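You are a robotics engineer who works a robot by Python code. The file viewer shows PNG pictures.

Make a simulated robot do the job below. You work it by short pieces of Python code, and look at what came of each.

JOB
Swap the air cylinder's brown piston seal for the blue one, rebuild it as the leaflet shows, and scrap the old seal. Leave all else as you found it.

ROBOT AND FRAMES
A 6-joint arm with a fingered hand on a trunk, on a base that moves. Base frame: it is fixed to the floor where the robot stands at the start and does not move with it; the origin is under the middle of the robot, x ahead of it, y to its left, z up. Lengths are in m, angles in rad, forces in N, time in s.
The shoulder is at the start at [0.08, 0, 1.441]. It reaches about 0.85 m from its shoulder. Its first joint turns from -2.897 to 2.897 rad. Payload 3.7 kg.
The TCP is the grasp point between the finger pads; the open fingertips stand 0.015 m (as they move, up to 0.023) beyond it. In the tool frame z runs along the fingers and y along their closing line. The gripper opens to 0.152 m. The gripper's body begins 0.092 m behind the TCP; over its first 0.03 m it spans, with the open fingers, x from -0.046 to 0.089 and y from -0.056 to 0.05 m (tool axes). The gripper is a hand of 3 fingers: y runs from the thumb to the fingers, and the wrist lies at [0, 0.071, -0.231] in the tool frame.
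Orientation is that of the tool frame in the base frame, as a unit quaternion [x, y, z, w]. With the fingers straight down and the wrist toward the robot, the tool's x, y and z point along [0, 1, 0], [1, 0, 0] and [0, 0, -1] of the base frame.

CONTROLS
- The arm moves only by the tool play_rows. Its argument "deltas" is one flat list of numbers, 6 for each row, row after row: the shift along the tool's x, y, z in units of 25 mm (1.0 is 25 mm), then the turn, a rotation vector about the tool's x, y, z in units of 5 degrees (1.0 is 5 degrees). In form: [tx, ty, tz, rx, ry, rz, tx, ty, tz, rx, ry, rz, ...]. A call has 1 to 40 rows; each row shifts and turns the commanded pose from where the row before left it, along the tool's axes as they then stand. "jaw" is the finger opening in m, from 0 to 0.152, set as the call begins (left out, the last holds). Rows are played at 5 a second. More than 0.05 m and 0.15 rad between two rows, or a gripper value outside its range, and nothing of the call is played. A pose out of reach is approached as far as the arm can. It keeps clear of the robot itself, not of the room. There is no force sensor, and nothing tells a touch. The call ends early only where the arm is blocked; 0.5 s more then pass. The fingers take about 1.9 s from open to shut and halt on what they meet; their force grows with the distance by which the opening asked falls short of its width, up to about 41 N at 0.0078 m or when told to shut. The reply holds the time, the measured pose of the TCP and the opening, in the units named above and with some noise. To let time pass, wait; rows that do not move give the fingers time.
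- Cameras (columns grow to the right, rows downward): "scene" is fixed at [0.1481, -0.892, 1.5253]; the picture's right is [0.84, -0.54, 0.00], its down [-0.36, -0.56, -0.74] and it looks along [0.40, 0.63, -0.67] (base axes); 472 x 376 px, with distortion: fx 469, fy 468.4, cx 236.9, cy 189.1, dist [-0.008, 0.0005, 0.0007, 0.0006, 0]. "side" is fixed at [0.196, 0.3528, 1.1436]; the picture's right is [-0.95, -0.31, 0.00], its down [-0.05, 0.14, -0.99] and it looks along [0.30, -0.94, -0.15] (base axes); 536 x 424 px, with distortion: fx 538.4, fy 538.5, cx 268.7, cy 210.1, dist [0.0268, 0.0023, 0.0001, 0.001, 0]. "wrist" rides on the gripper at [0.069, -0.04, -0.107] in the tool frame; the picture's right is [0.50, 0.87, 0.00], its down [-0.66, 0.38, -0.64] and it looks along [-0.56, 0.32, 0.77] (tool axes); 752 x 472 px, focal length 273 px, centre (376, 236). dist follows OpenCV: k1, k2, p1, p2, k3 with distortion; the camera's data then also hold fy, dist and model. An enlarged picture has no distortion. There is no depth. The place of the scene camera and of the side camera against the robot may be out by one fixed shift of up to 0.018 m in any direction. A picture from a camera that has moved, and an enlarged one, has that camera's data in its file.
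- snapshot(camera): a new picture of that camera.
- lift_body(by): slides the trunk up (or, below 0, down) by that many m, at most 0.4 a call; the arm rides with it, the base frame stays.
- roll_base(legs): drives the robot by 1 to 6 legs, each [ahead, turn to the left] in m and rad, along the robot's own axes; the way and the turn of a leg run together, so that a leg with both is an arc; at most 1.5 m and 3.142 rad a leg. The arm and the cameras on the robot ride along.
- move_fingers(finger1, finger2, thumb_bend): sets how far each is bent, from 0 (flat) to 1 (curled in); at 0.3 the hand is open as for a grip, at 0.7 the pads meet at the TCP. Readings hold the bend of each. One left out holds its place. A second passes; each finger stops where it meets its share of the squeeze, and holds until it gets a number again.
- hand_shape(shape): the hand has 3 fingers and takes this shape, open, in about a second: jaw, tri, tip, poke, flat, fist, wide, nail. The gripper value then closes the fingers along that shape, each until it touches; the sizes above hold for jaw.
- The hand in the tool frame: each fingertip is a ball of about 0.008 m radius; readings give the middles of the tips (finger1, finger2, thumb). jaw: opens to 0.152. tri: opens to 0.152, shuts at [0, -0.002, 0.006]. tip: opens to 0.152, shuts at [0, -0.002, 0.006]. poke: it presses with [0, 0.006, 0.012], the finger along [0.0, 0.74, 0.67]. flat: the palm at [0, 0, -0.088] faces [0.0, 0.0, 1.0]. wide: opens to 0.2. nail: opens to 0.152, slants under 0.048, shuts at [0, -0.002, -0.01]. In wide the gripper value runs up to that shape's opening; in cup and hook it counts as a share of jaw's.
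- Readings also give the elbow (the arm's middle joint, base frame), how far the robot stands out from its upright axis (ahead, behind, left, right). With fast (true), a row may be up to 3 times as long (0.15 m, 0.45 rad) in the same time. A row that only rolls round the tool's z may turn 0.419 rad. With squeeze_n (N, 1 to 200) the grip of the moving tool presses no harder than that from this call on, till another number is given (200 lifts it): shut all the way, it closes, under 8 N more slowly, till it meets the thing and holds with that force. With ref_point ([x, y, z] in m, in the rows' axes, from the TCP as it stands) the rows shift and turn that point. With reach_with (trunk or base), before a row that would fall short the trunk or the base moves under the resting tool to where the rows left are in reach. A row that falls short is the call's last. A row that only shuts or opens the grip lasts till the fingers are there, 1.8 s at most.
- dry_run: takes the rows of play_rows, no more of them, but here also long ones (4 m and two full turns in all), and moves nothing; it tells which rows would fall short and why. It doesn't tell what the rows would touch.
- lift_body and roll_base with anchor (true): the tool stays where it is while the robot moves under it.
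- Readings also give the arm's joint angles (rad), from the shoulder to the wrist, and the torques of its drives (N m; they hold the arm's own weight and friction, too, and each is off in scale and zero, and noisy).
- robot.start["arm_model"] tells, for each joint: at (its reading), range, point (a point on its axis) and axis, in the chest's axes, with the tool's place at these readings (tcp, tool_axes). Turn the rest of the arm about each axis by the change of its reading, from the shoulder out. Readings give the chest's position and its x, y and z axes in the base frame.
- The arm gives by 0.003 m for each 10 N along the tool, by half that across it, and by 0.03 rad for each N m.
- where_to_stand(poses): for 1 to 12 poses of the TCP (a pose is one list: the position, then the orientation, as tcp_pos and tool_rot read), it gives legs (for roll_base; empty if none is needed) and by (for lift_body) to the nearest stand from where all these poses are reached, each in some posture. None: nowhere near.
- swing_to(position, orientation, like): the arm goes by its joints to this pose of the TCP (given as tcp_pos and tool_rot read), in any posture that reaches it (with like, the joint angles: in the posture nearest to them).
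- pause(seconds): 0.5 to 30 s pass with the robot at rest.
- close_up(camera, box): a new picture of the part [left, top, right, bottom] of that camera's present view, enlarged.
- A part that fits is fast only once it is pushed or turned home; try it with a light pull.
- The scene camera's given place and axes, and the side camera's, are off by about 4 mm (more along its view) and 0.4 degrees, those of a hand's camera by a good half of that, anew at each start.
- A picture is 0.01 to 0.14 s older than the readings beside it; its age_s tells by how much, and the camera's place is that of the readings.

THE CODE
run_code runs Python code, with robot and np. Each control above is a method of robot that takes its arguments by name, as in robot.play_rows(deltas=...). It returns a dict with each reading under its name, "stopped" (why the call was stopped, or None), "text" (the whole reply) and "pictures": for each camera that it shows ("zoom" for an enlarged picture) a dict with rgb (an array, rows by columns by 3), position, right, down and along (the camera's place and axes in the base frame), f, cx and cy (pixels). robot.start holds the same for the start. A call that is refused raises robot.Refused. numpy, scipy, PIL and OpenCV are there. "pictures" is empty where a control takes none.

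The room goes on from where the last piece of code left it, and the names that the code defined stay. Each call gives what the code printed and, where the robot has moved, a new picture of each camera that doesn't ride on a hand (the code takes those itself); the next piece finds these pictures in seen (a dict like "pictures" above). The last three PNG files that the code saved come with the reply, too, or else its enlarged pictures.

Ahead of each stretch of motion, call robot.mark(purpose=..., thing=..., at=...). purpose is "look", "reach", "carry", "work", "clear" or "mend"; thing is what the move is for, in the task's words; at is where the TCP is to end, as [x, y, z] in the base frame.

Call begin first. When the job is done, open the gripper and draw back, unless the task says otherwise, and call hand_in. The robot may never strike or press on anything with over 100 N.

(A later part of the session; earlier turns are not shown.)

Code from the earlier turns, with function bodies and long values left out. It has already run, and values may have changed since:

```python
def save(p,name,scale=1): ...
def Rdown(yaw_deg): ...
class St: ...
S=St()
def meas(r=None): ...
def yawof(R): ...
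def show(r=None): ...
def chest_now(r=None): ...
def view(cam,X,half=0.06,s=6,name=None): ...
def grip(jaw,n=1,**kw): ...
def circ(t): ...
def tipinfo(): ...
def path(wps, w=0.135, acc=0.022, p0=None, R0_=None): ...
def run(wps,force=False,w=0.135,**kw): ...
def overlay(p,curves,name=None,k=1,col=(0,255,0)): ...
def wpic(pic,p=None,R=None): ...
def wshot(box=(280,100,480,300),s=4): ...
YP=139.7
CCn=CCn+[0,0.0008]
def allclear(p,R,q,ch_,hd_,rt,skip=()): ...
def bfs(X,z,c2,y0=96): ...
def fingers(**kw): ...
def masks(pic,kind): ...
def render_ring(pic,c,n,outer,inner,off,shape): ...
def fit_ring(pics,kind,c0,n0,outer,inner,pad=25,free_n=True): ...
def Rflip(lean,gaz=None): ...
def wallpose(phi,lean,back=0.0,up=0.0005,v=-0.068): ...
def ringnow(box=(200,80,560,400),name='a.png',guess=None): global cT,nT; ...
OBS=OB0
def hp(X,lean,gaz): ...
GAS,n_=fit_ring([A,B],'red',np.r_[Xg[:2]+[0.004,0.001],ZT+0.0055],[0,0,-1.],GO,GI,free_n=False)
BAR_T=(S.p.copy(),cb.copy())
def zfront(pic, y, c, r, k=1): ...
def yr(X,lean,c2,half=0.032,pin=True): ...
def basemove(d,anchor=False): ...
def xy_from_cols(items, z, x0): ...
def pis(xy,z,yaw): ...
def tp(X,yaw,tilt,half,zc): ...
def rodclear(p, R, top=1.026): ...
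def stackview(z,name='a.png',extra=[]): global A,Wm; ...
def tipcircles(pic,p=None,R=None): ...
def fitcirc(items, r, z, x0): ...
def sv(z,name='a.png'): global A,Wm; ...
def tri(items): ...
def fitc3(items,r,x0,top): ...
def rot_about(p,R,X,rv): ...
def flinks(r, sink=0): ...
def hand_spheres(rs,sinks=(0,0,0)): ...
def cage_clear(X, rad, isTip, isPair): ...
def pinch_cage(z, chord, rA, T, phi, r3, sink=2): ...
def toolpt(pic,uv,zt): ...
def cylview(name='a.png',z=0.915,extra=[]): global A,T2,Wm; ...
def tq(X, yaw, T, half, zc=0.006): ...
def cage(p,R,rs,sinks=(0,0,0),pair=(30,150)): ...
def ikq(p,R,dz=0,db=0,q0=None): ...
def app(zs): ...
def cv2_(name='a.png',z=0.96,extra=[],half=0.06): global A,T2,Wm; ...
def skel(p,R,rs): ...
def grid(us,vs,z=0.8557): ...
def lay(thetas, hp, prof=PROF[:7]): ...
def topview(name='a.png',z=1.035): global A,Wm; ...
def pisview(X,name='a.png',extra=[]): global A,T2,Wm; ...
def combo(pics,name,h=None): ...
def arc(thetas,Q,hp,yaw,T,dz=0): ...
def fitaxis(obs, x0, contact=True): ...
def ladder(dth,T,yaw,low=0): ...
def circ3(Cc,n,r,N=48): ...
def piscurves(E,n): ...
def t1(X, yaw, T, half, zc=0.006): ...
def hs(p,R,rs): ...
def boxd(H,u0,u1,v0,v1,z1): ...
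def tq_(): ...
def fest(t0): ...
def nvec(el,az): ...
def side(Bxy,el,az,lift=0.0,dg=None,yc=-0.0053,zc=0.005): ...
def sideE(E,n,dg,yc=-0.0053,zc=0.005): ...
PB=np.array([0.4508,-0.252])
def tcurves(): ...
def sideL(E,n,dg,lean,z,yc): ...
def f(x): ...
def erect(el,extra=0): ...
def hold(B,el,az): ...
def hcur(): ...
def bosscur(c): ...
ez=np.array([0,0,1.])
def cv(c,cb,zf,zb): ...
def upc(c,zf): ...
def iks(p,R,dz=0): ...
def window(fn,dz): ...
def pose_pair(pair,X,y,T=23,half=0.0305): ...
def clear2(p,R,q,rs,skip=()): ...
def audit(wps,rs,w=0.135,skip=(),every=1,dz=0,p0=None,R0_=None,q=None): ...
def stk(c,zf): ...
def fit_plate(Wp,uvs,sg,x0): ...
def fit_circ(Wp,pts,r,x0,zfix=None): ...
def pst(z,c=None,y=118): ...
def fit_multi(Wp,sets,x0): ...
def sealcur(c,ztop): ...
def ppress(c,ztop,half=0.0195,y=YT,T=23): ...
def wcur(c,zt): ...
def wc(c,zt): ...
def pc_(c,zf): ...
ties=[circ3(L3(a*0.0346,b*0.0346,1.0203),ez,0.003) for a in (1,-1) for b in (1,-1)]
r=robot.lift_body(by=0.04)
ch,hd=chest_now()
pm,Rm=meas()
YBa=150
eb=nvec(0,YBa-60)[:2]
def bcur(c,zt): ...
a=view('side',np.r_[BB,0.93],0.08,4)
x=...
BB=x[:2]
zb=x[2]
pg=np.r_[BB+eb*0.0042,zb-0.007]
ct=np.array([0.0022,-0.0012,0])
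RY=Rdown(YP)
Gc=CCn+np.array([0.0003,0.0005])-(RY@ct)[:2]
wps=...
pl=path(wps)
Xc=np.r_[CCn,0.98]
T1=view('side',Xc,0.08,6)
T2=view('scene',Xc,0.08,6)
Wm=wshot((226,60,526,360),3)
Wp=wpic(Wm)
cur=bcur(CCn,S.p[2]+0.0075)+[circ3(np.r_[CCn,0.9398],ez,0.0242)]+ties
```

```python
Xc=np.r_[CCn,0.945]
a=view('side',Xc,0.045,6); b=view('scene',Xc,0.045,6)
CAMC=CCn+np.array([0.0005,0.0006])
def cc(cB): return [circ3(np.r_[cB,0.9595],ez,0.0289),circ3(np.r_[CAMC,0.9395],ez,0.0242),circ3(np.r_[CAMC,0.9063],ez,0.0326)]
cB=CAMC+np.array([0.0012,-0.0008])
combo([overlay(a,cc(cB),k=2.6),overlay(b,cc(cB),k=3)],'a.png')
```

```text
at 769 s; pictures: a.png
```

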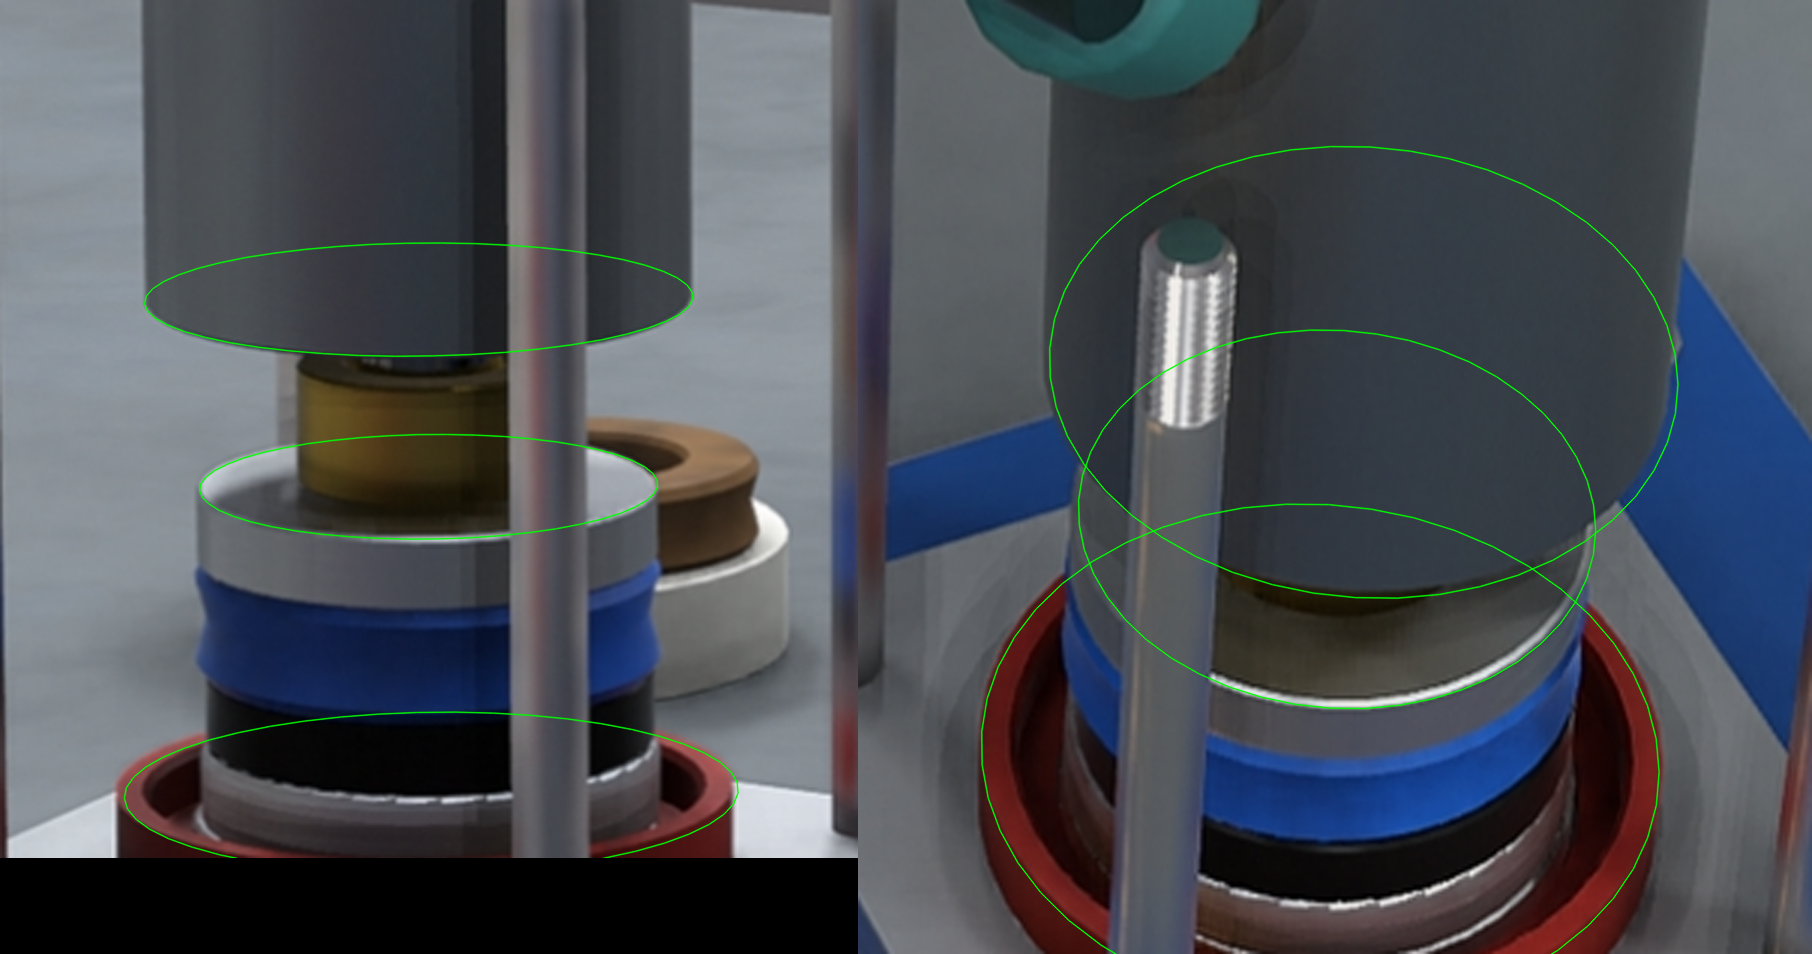

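```python
Gc=S.p[:2]+np.array([-0.0012,0.0002]); RY=Rdown(139.3); t0=tq_()
run([(np.r_[Gc,1.027],RY,0.002,0.006),(np.r_[Gc,1.002],RY,0,0.004)]); tipinfo(); print(fest(t0).round(1))
Xc=np.r_[CCn,0.965]
T1=view('side',Xc,0.08,6); T2=view('scene',Xc,0.08,6); Wm=wshot((226,60,526,360),3)
cur=[circ3(np.r_[CAMC,z],ez,0.0289) for z in (0.9235,1.007)]
combo([overlay(T1,cur,k=1.5),overlay(T2,cur,k=1.6)],'a.png'); save(Wm,'b.png')
```

```text
t 771.0 tcp [ 0.497  -0.4568  1.0002] yaw 139.3 err mm [ 0.8 -1.2 -1.8] deg [ 0.24 -0.52 -0.01] w 0.0554 bend [0.56, 0.58, 0.55] chest z 1.4752 stop None
tips r [35.5 32.6 33.8] z [6.  5.1 4.9] centre(tool) [1.7 0.1] R 34.0 world(cmd) [ 0.4951 -0.4568  0.9967]
[-0.7 -1.6 -0.4]
at 771 s; pictures: scene, side, a.png, b.png
```

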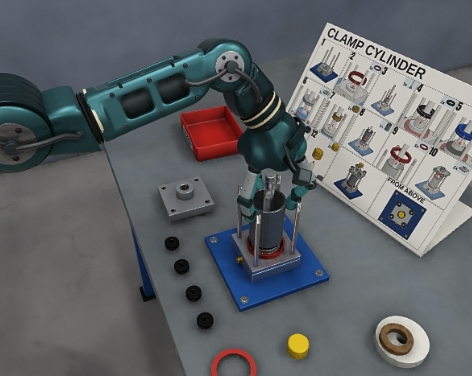

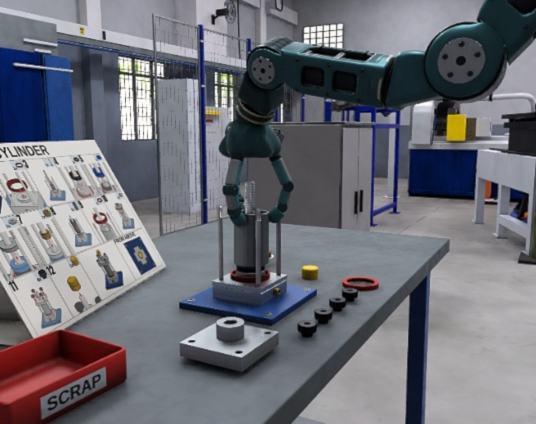

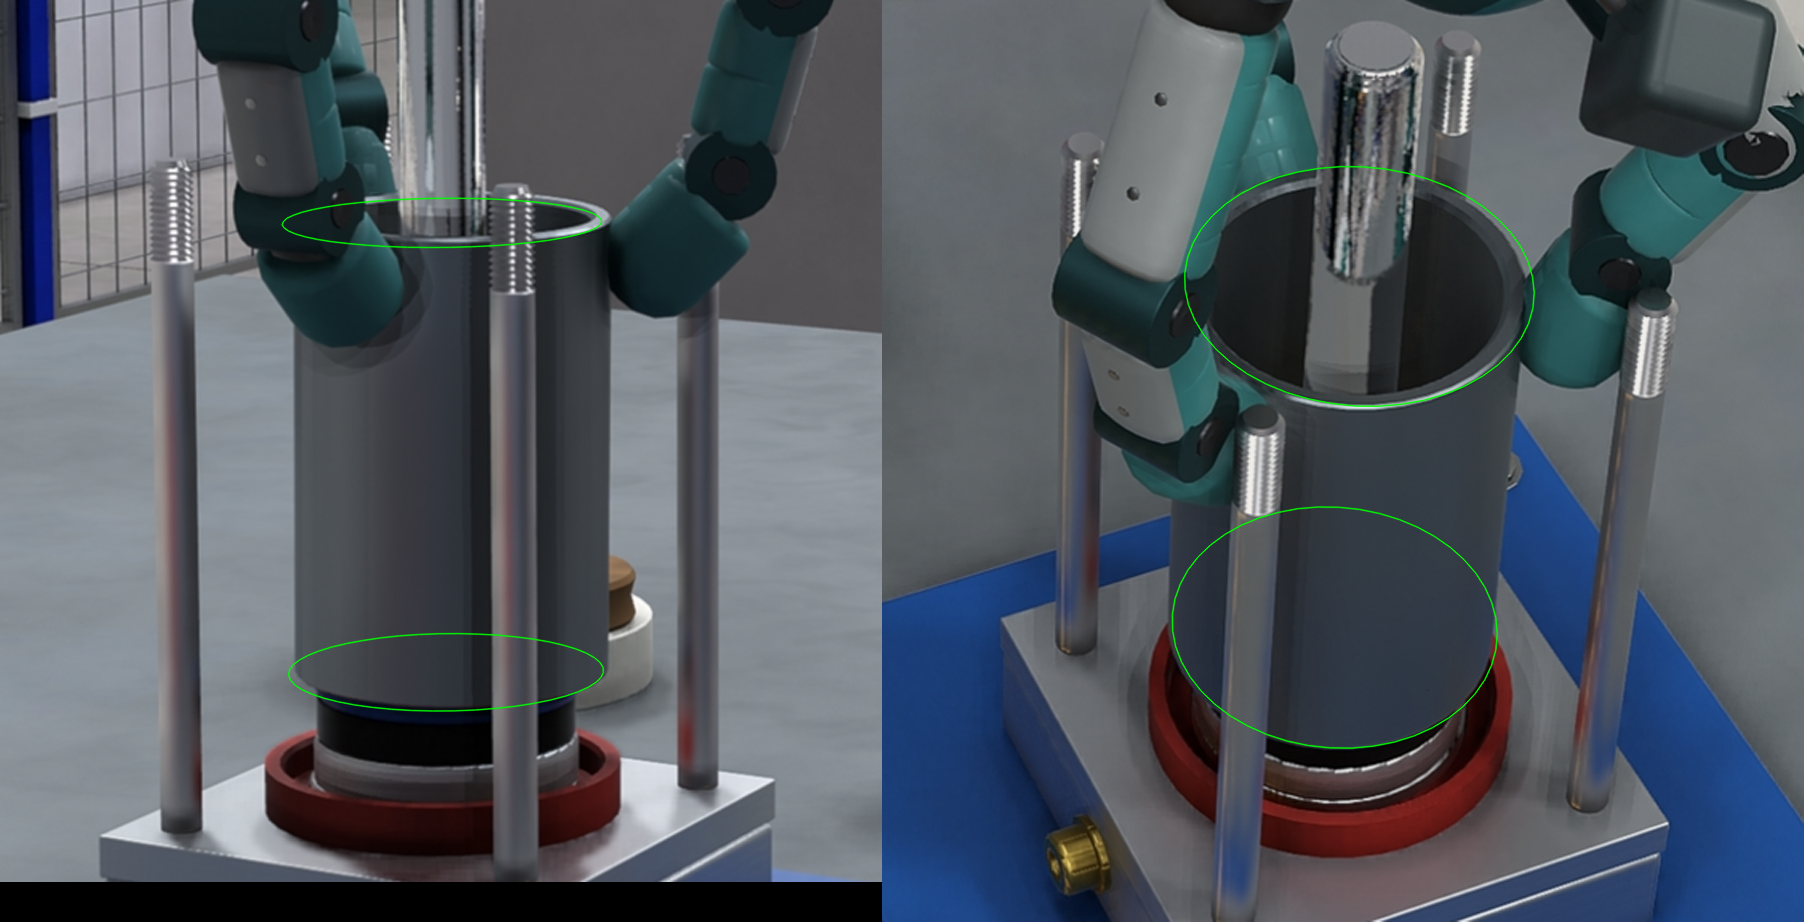

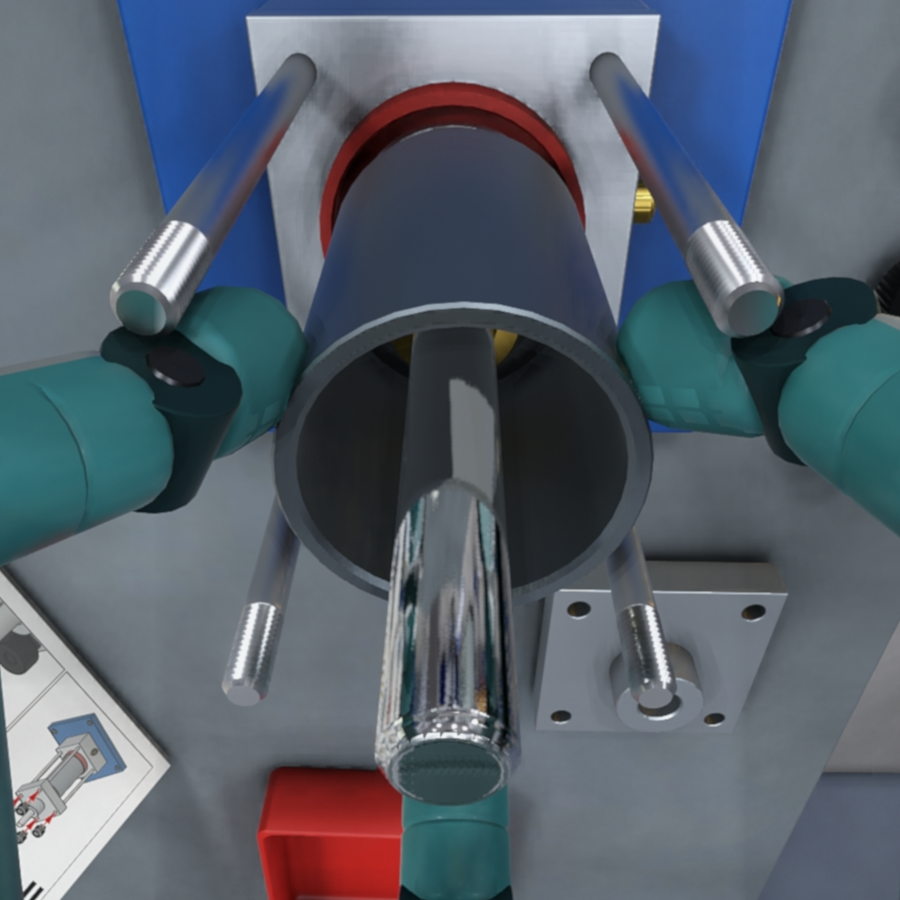

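```python
Gc=Gc+np.array([0.0010,0.0005])
run([(np.r_[Gc,0.992],RY,0.002,0.005),(np.r_[Gc,0.9765],RY,0,0.003)],squeeze_n=30); tipinfo(); print(fest(t0).round(1))
Xc=np.r_[CCn,0.945]
T1=view('side',Xc,0.065,6); T2=view('scene',Xc,0.065,6)
cur=[circ3(np.r_[CAMC,z],ez,r) for z,r in ((0.9855,0.0289),(0.9063,0.0326))]
combo([overlay(T1,cur,k=1.8),overlay(T2,cur,k=2)],'a.png')
```

```text
t 773.1 tcp [ 0.4982 -0.4552  0.9787] yaw 139.3 err mm [ 1.  -0.1  2.2] deg [ 0.24 -0.52 -0.01] w 0.0545 bend [0.56, 0.58, 0.55] chest z 1.4755 stop None
tips r [35.5 31.3 33.8] z [6.  4.7 4.9] centre(tool) [ 2.4 -0.4] R 33.6 world(cmd) [ 0.4959 -0.4571  0.9713]
[ 6.7 -2.5 -9. ]
at 773 s; pictures: scene, side, a.png
```

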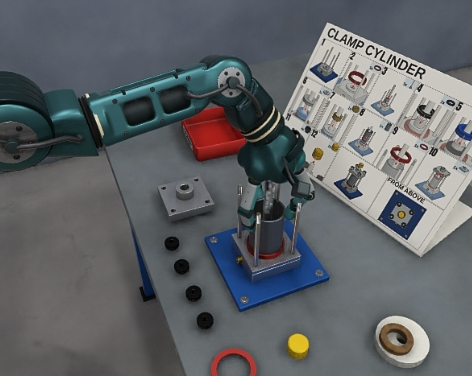

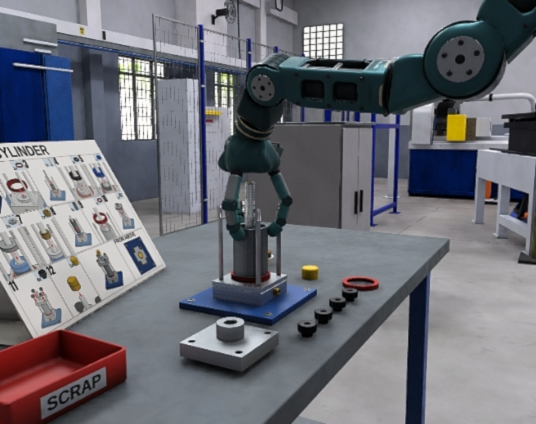

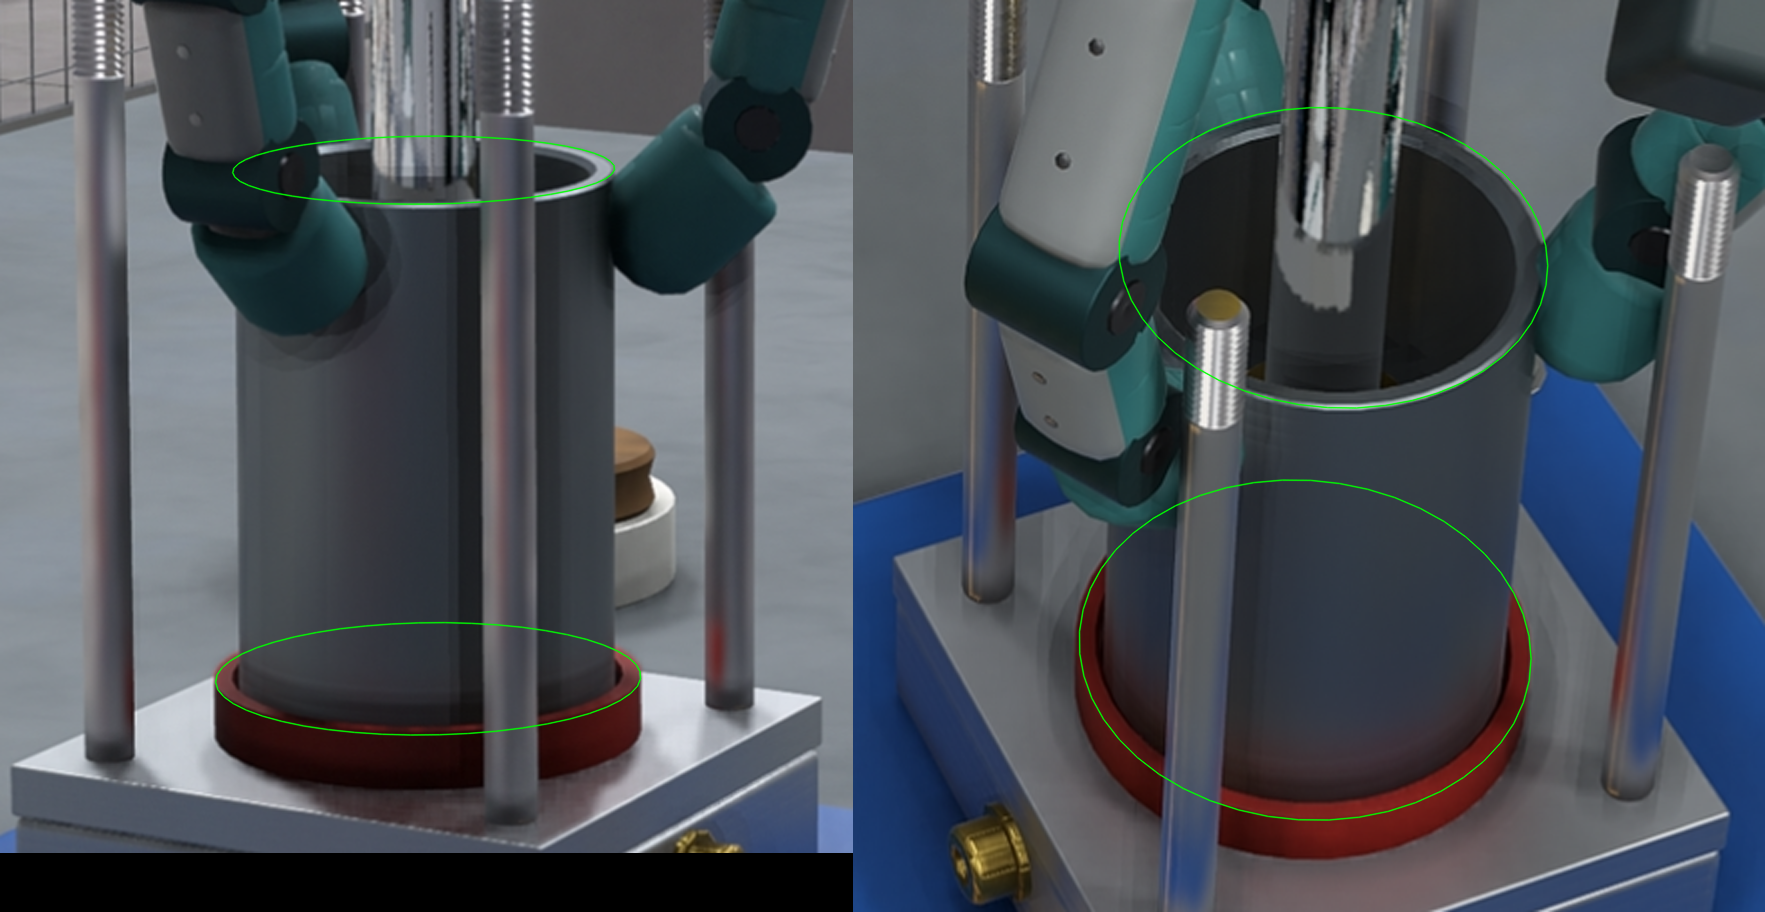

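```python
robot.mark(purpose='work',thing='barrel',at=[Gc[0],Gc[1],0.978])
run([(np.r_[Gc,0.9725],RY,0,0.003)]); print(fest(t0).round(1))
run([(np.r_[Gc,0.9795],RY,0,0.005)])
robot.mark(purpose='clear',thing='barrel',at=[Gc[0],Gc[1],1.085])
grip(0.066,n=2); tipinfo()
gs=view('scene',np.r_[GAS[:2],0.86],0.05,6); 
for p,R,r in S.log:
    if 455<r['time_s']<487.5:
        t=np.array(r['fingertips']); c,rr=circ(t); print(r['time_s'],p.round(4),round(yawof(R),1),'ez %.1f'%((r['tcp_pos'][2]-p[2])*1000),r['gripper_width'],'r',(np.linalg.norm(t[:,:2],axis=1)*1000).round(1),'z',(t[:,2]*1000).round(1))
combo([overlay(gs,[circ3(np.r_[GAS[:2],0.864],ez,r) for r in (0.0326,0.025)],k=2),overlay(view('side',np.r_[GAS[:2],0.86],0.05,6),[circ3(np.r_[GAS[:2],0.864],ez,r) for r in (0.0326,0.025)],k=2.5)],'a.png')
```

```text
t 774.0 tcp [ 0.4982 -0.4563  0.9775] yaw 139.3 err mm [ 1.  -1.2  5. ] deg [ 0.18 -0.67 -0.01] w 0.0551 bend [0.56, 0.58, 0.55] chest z 1.4765 stop None
[  6.   -2.7 -14.7]
t 774.9 tcp [ 0.4988 -0.455   0.978 ] yaw 139.4 err mm [ 1.6  0.1 -1.5] deg [ 0.24 -0.52  0.14] w 0.0551 bend [0.56, 0.58, 0.55] chest z 1.477 stop None
t 776.3 tcp [ 0.4987 -0.4556  0.9784] yaw 139.4 err mm [ 1.5 -0.5 -1.1] deg [ 0.09 -0.46  0.14] w 0.0653 bend [0.53, 0.54, 0.53] chest z 1.4771 stop None
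tips r [40.6 39.9 40. ] z [5.7 6.1 6.3] centre(tool) [0.4 0.1] R 40.1 world(cmd) [ 0.4969 -0.4553  0.9735]
455.9 [ 0.4973 -0.4553  1.04  ] 139.7 ez -0.4 0.0728 r [44.3 44.7 44.8] z [6.  6.2 5.7]
457.3 [ 0.4973 -0.4553  0.9912] 139.7 ez -1.5 0.0728 r [44.3 44.7 44.8] z [6.  6.2 5.7]
458.2 [ 0.4973 -0.4553  0.9912] 139.7 ez -2.6 0.0664 r [41.3 36.9 43.2] z [5.3 6.1 6.8]
459.2 [ 0.4973 -0.4553  1.0112] 139.7 ez -0.5 0.0637 r [41.1 34.7 41.5] z [5.1 6.5 6.5]
462.9 [ 0.3323 -0.6107  0.8695] 115.0 ez -2.1 0.0231 r [20.  15.1 21.5] z [6.4 5.5 6.2]
464.7 [ 0.3323 -0.6107  0.9245] 115.0 ez -1.8 0.0001 r [8.2 6.8 7.2] z [5.8 7.  6.2]
466.5 [ 0.3386 -0.523   0.9056] 80.0 ez -0.8 0.0846 r [51.3 50.9 51.6] z [7.4 6.  6. ]
467.7 [ 0.3386 -0.523   0.8739] 80.0 ez -0.9 0.0846 r [51.3 50.9 51.6] z [7.4 6.  6. ]
470.2 [ 0.3386 -0.523   0.8899] 80.0 ez -2.4 0.0658 r [51.3 50.3 41.5] z [ 7.4 10.6 11.6]
473.0 [ 0.3528 -0.5094  0.893 ] 110.6 ez -0.5 0.0658 r [51.3 50.3 41.5] z [ 7.4 10.6 11.6]
475.2 [ 0.3693 -0.5111  0.8964] 111.7 ez -1.5 0.0623 r [51.3 50.3 38.2] z [ 7.4 10.6 11.8]
477.2 [ 0.3871 -0.5157  0.8897] 112.4 ez -0.9 0.0612 r [51.3 48.4 37. ] z [ 7.4 10.3 12.4]
479.9 [ 0.3093 -0.6131  0.8874] 119.9 ez -0.8 0.0613 r [51.3 48.4 37. ] z [ 7.4 10.3 12.4]
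480.5 [ 0.3093 -0.6131  0.8844] 119.9 ez -1.4 0.0612 r [51.3 48.4 37. ] z [ 7.4 10.3 12.4]
484.8 [ 0.3193 -0.6131  0.96  ] 120.0 ez -0.8 0.0998 r [57.6 58.  57. ] z [6.2 5.1 5.3]
at 776 s; pictures: scene, side, a.png
```

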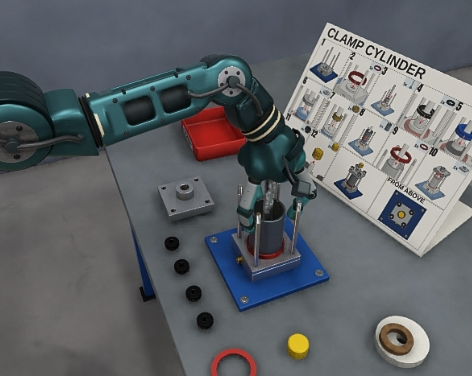

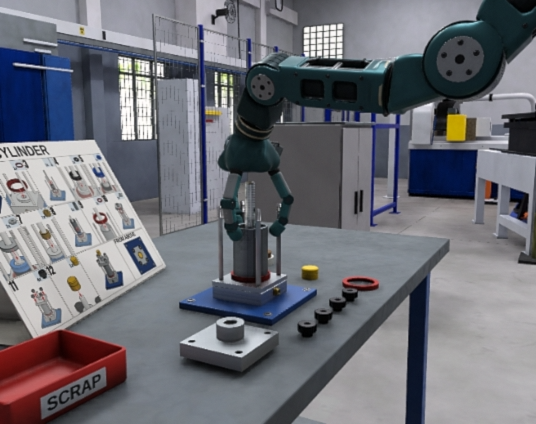

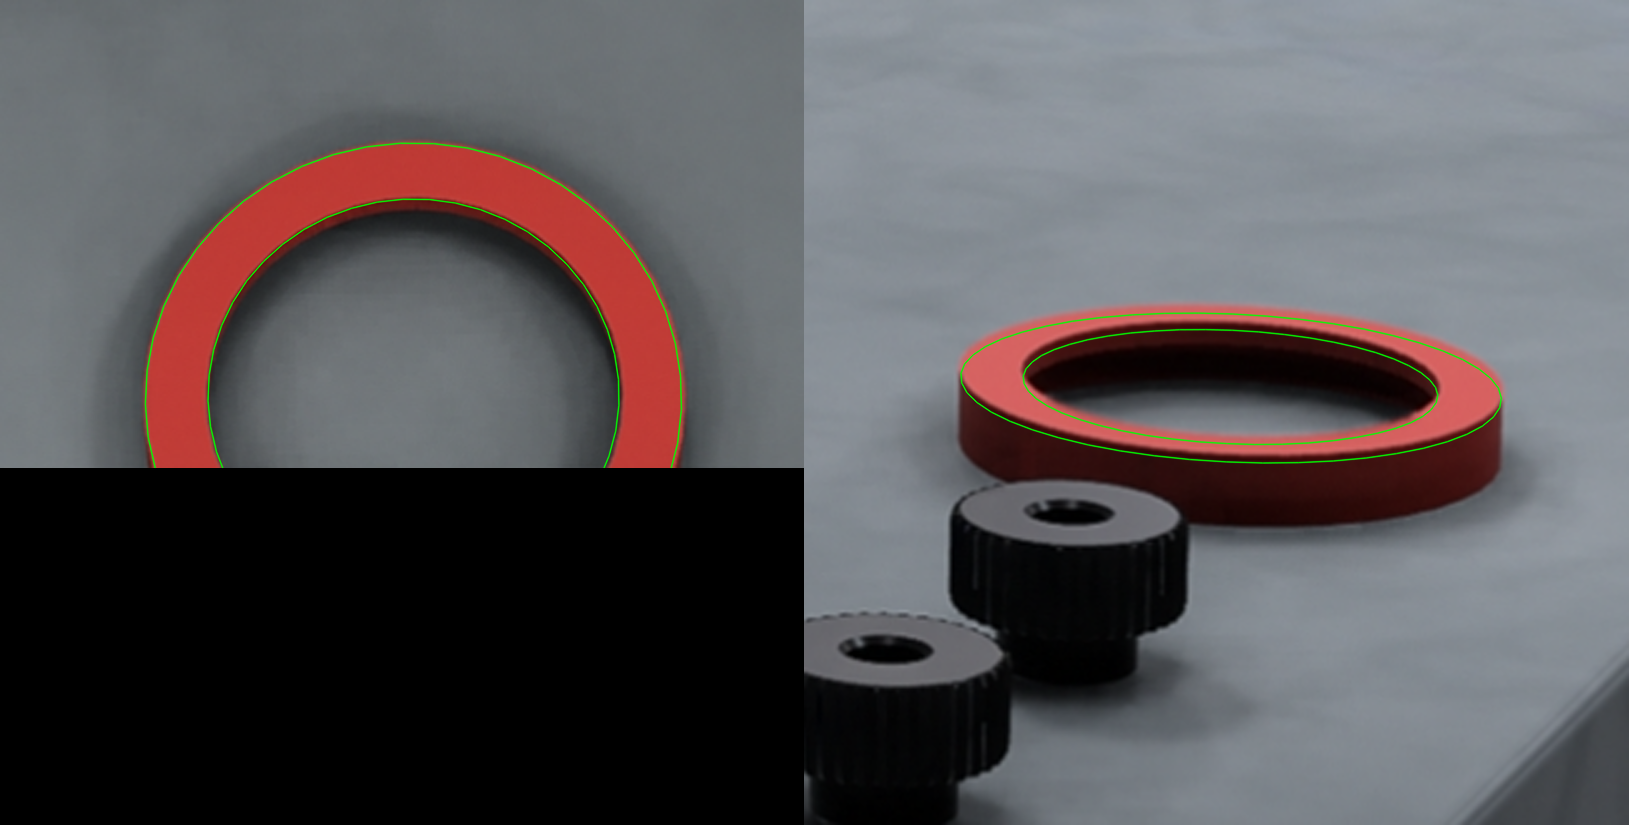

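```python
GA=np.array(GAS[:2]); YG=118
robot.mark(purpose='reach',thing='upper red gasket',at=[GA[0],GA[1],0.870])
wps=[(np.r_[Gc,1.03],RY,0.004,0.012),(np.r_[Gc,1.095],RY,0.022,0.025),(np.array([0.375,-0.575,1.06]),Rdown(124),0.05,0.04),(np.r_[GA,0.93],Rdown(YG),0.02,0.03),(np.r_[GA,0.890],Rdown(YG),0,0.015)]
Q=audit(wps,(40,40,40))
run(wps[:2]+wps[2:],w=0.135); tipinfo()
Wm=wshot((266,80,486,320),4); Wp=wpic(Wm)
def gcur(c,zt): return [circ3(np.r_[c,zt+h],ez,r) for h,r in ((0,0.0327),(0,0.025),(-0.0085,0.0327))]
overlay(Wp,gcur(GA,0.8645),'b.png'); a=view('side',np.r_[GA,0.88],0.065,6); overlay(a,gcur(GA,0.865),'a.png',k=2)
```

```text
18 rows cyl-36 cyl-33 cyl-21 cyl-9 cyl12 rod23 rod26 rod20 cyl39 cyl40 cyl53 cyl57 cyl62 cyl67 gask59 gask38 gask23 gask10
q range [-0.19  0.3   0.    1.09 -0.43 -1.51 -2.67] [ 0.19  0.67  0.    1.66 -0.35 -0.97 -2.44] max step 0.1
t 780.4 tcp [ 0.3378 -0.6053  0.8902] yaw 118.4 err mm [ 1.8 -1.2  0.2] deg [ 0.36 -0.03  0.35] w 0.0651 bend [0.53, 0.53, 0.53] chest z 1.4771 stop None
tips r [40.6 41.9 41.6] z [5.7 6.7 6.5] centre(tool) [-0.8 -0.3] R 41.4 world(cmd) [ 0.3368 -0.6039  0.8837]
at 780 s; pictures: scene, side, b.png, a.png
```

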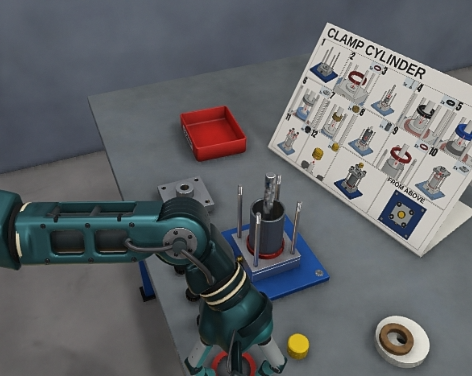

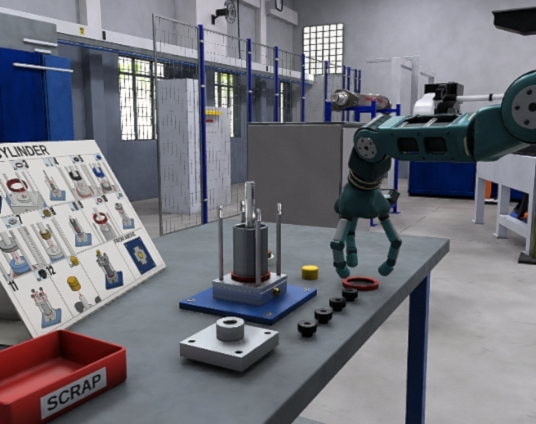

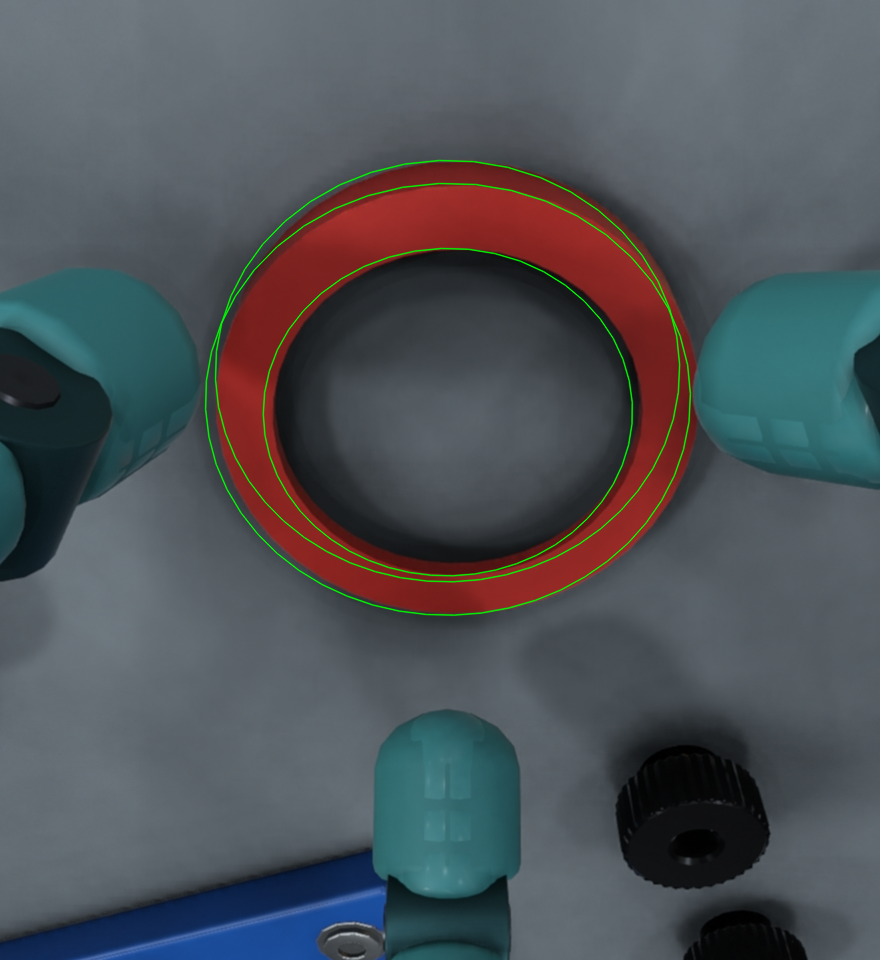

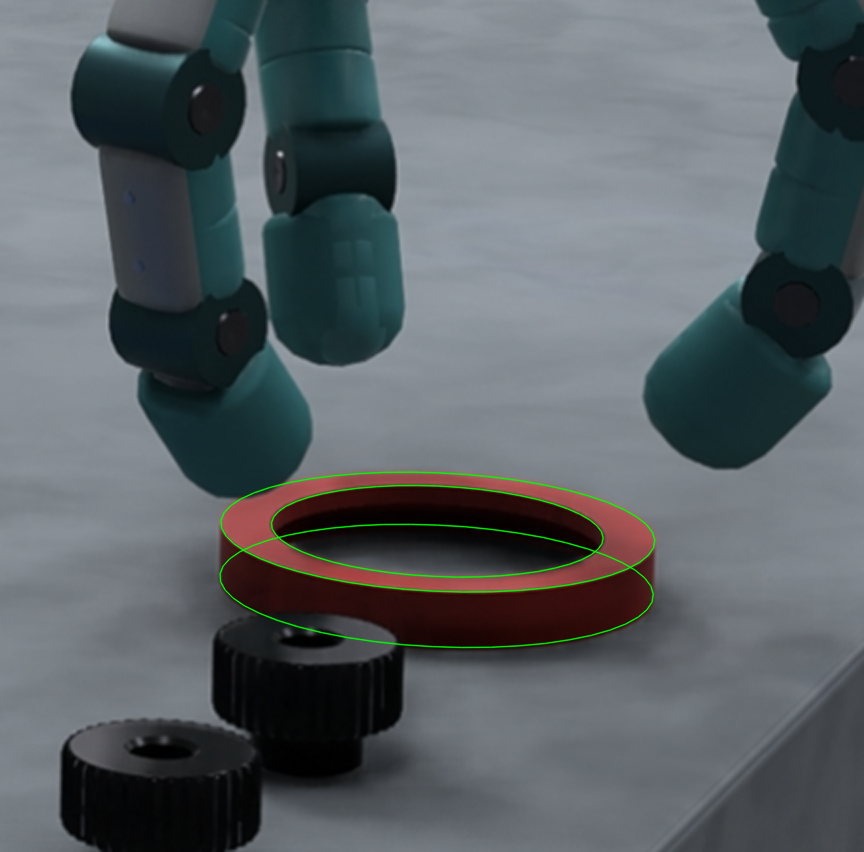

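```python
GA=GA+[-0.0008,0.0005]; t0=tq_()
run([(np.r_[GA,0.884],Rdown(YG),0.002,0.004),(np.r_[GA,0.8668],Rdown(YG),0,0.006)],jaw=0.075,squeeze_n=6); tipinfo(); print(fest(t0).round(1))
a=view('side',np.r_[GA,0.87],0.065,6); overlay(a,[],'a.png',k=2)
Wm=wshot((266,100,486,340),4); save(Wm,'b.png')
```

```text
t 781.7 tcp [ 0.3359 -0.6035  0.8658] yaw 118.5 err mm [ 0.7  0.1 -1. ] deg [ 0.14 -0.08  0.49] w 0.0741 bend [0.5, 0.51, 0.5] chest z 1.4759 stop None
tips r [46.3 45.4 45.6] z [6.5 5.9 5.9] centre(tool) [0.5 0.2] R 45.8 world(cmd) [ 0.3347 -0.6037  0.8607]
[  6.1  -5.9 -11.9]
at 782 s; pictures: scene, side, a.png, b.png
```

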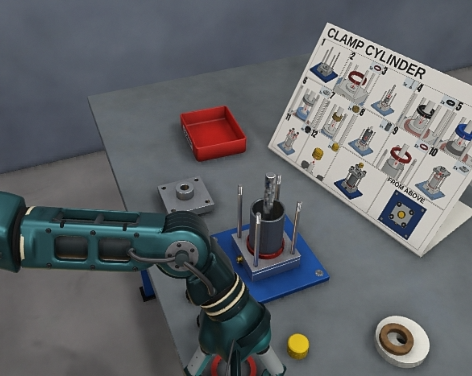

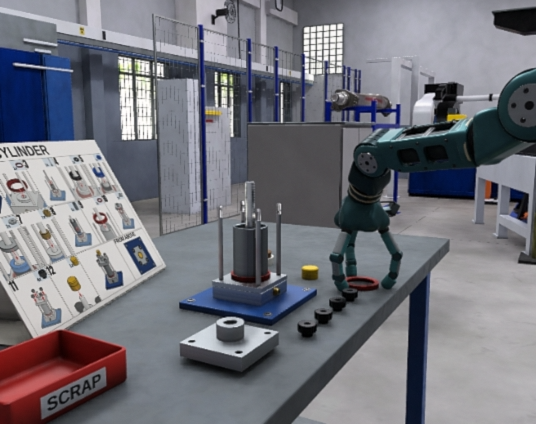

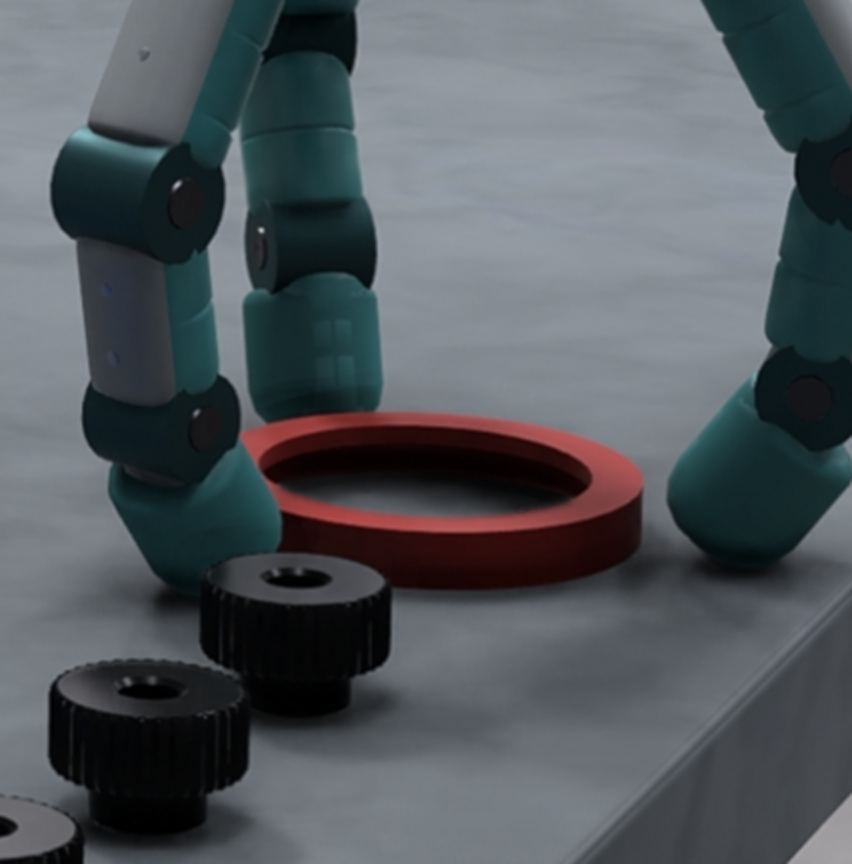

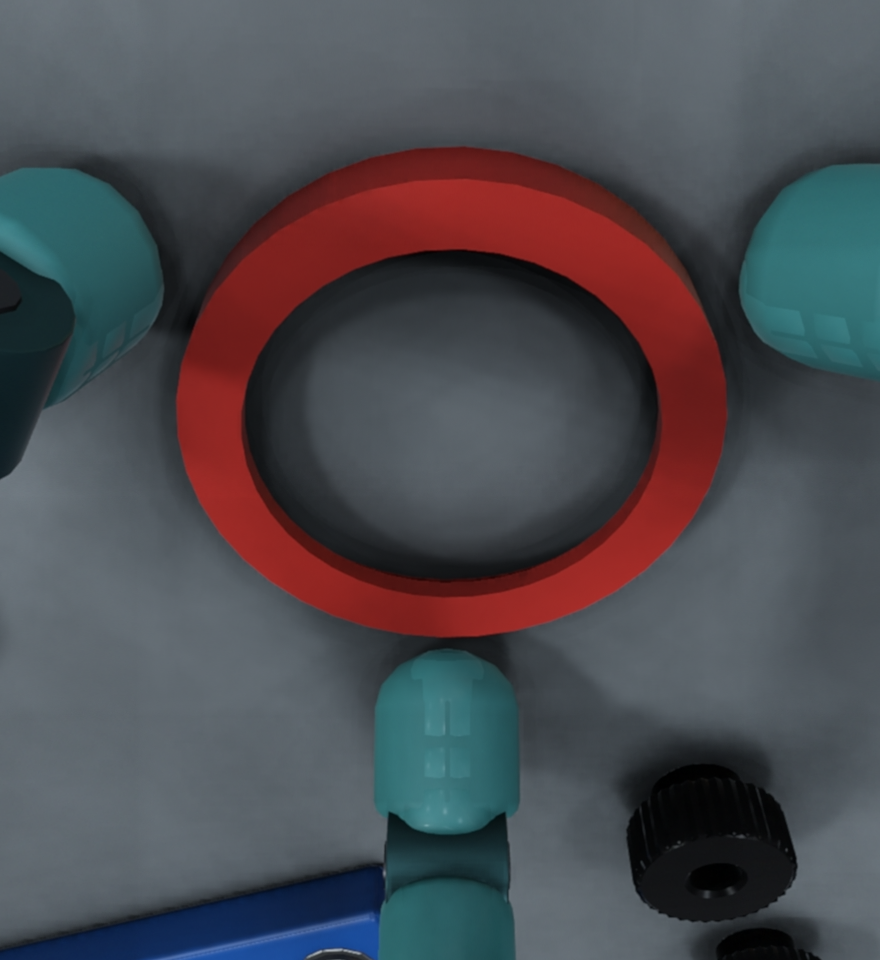

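```python
import inspect
show(); print(S.r['fingertips'])
W=wshot((230,80,530,380),3); save(W,'a.png')
print(OBS.keys())
print([ (l if isinstance(l,str) else str(l)[:200]) for l in S.log[-6:]])
```

```text
t 781.7 tcp [ 0.3359 -0.6035  0.8658] yaw 118.5 err mm [ 0.7  0.1 -1. ] deg [ 0.14 -0.08  0.49] w 0.0741 bend [0.5, 0.51, 0.5] chest z 1.4759 stop None
[[0.0402, 0.0229, 0.0065], [-0.039, 0.0233, 0.0059], [0.0006, -0.0456, 0.0059]]
dict_keys(['cap', 'white', 'plate', 'seal', 'bin', 'cyl', 'blue', 'nut1', 'nut2', 'nut3', 'nut4', 'gasket', 'stack', 'rod'])
["(array([ 0.49724774, -0.45507598,  0.9765    ]), array([[-0.6520984 , -0.75813434,  0.        ],\n       [-0.75813434,  0.6520984 ,  0.        ],\n       [-0.        ,  0.        , -1.        ]]), {'sto", "(array([ 0.49724774, -0.45507598,  0.9725    ]), array([[-0.6520984 , -0.75813434,  0.        ],\n       [-0.75813434,  0.6520984 ,  0.        ],\n       [-0.        ,  0.        , -1.        ]]), {'sto", "(array([ 0.49724774, -0.45507598,  0.9795    ]), array([[-0.6520984 , -0.75813434,  0.        ],\n       [-0.75813434,  0.6520984 ,  0.        ],\n       [-0.        ,  0.        , -1.        ]]), {'sto", "(array([ 0.49724774, -0.45507598,  0.9795    ]), array([[-0.6520984 , -0.75813434,  0.        ],\n       [-0.75813434,  0.6520984 ,  0.        ],\n       [-0.        ,  0.        , -1.        ]]), {'sto", "(array([ 0.33598907, -0.60407894,  0.89      ]), array([[-0.88294759, -0.46947156,  0.        ],\n       [-0.46947156,  0.88294759,  0.        ],\n       [-0.        ,  0.        , -1.        ]]), {'sto", "(array([ 0.33518907, -0.60357894,  0.8668    ]), array([[-0.88294759, -0.46947156,  0.        ],\n       [-0.46947156,  0.88294759,  0.        ],\n       [-0.        ,  0.        , -1.        ]]), {'sto"]
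at 782 s; pictures: a.png
```

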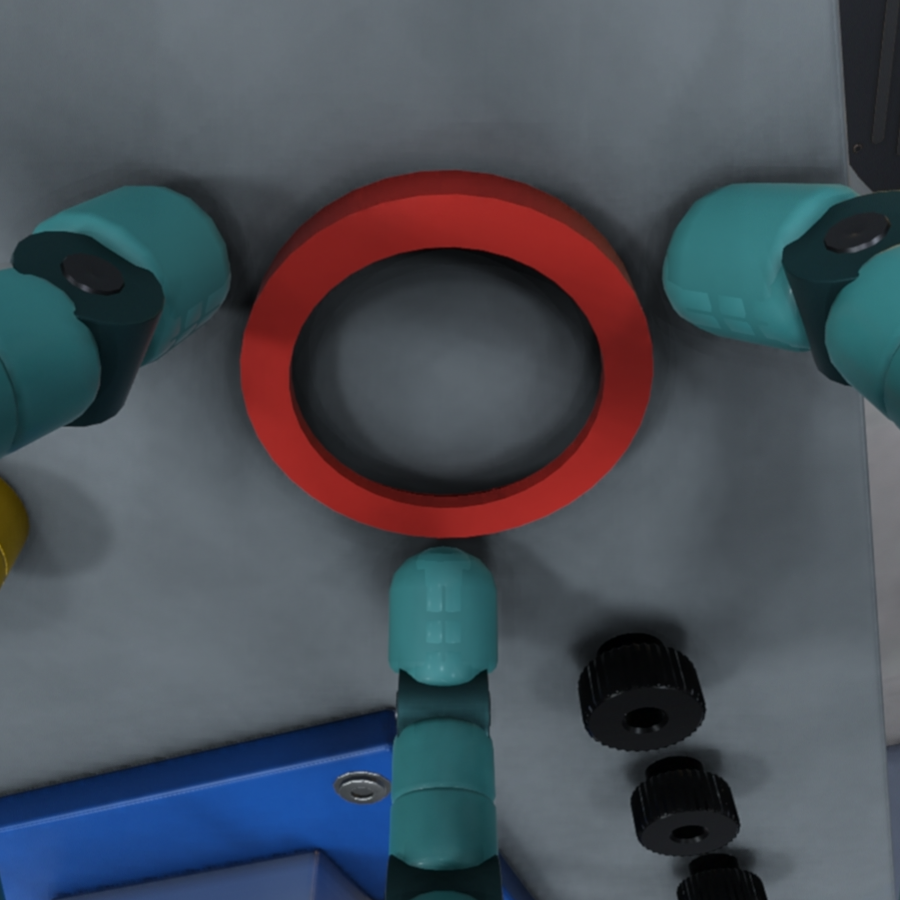

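```python
robot.mark(purpose='reach',thing='upper red gasket',at=list(S.p))
grip(0.056,n=3,squeeze_n=7); print(S.r['fingertips'])
W=wshot((230,80,530,380),3); A=view('scene',np.r_[GA[:2],0.862],0.06,6); combo([W,A],'a.png')
```

```text
t 782.9 tcp [ 0.336  -0.6036  0.8655] yaw 118.5 err mm [ 0.8 -0.  -1.3] deg [ 0.25 -0.06  0.49] w 0.0605 bend [0.53, 0.54, 0.55] chest z 1.4758 stop None
[[0.0348, 0.0203, 0.0061], [-0.0334, 0.0195, 0.0057], [0.0005, -0.0379, 0.0055]]
at 783 s; pictures: scene, side, a.png
```

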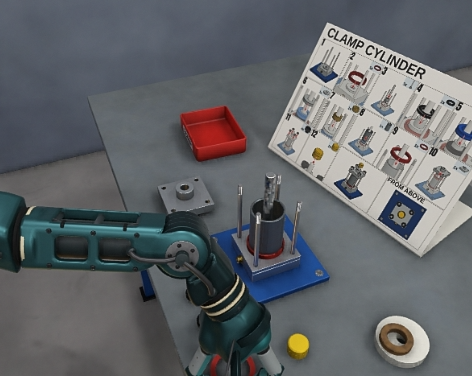

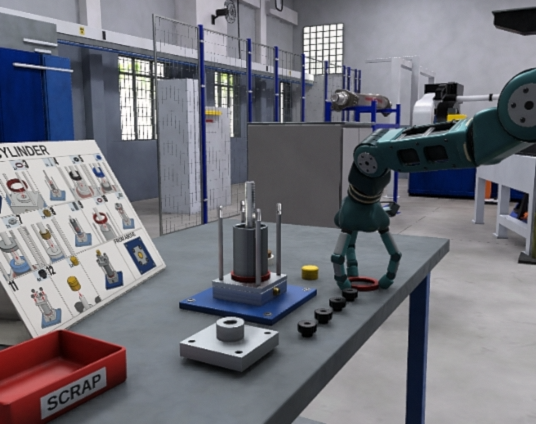

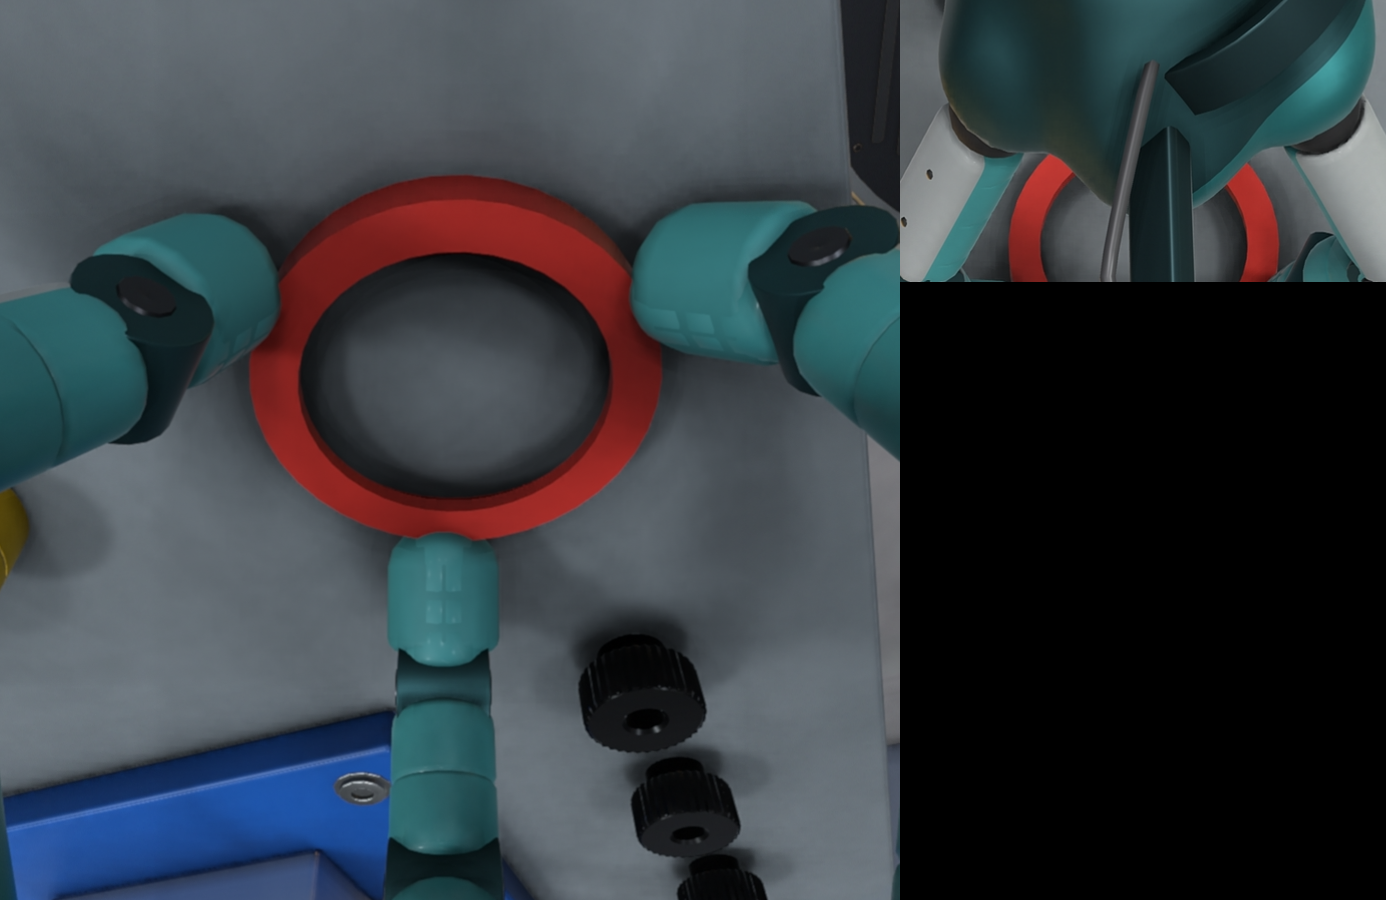

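```python
A=view('side',np.r_[GA[:2],0.865],0.06,6); save(A,'a.png',2.5); print(A['rgb'].shape)
for p_,R_,r_ in S.log:
    if 0.058<r_['gripper_width']<0.067 and r_['time_s']<200: print(r_['time_s'],np.round(r_['tcp_pos'],4),r_['gripper_width'],r_['fingertips'])
```

```text
(396, 396, 3)
at 783 s; pictures: a.png
```

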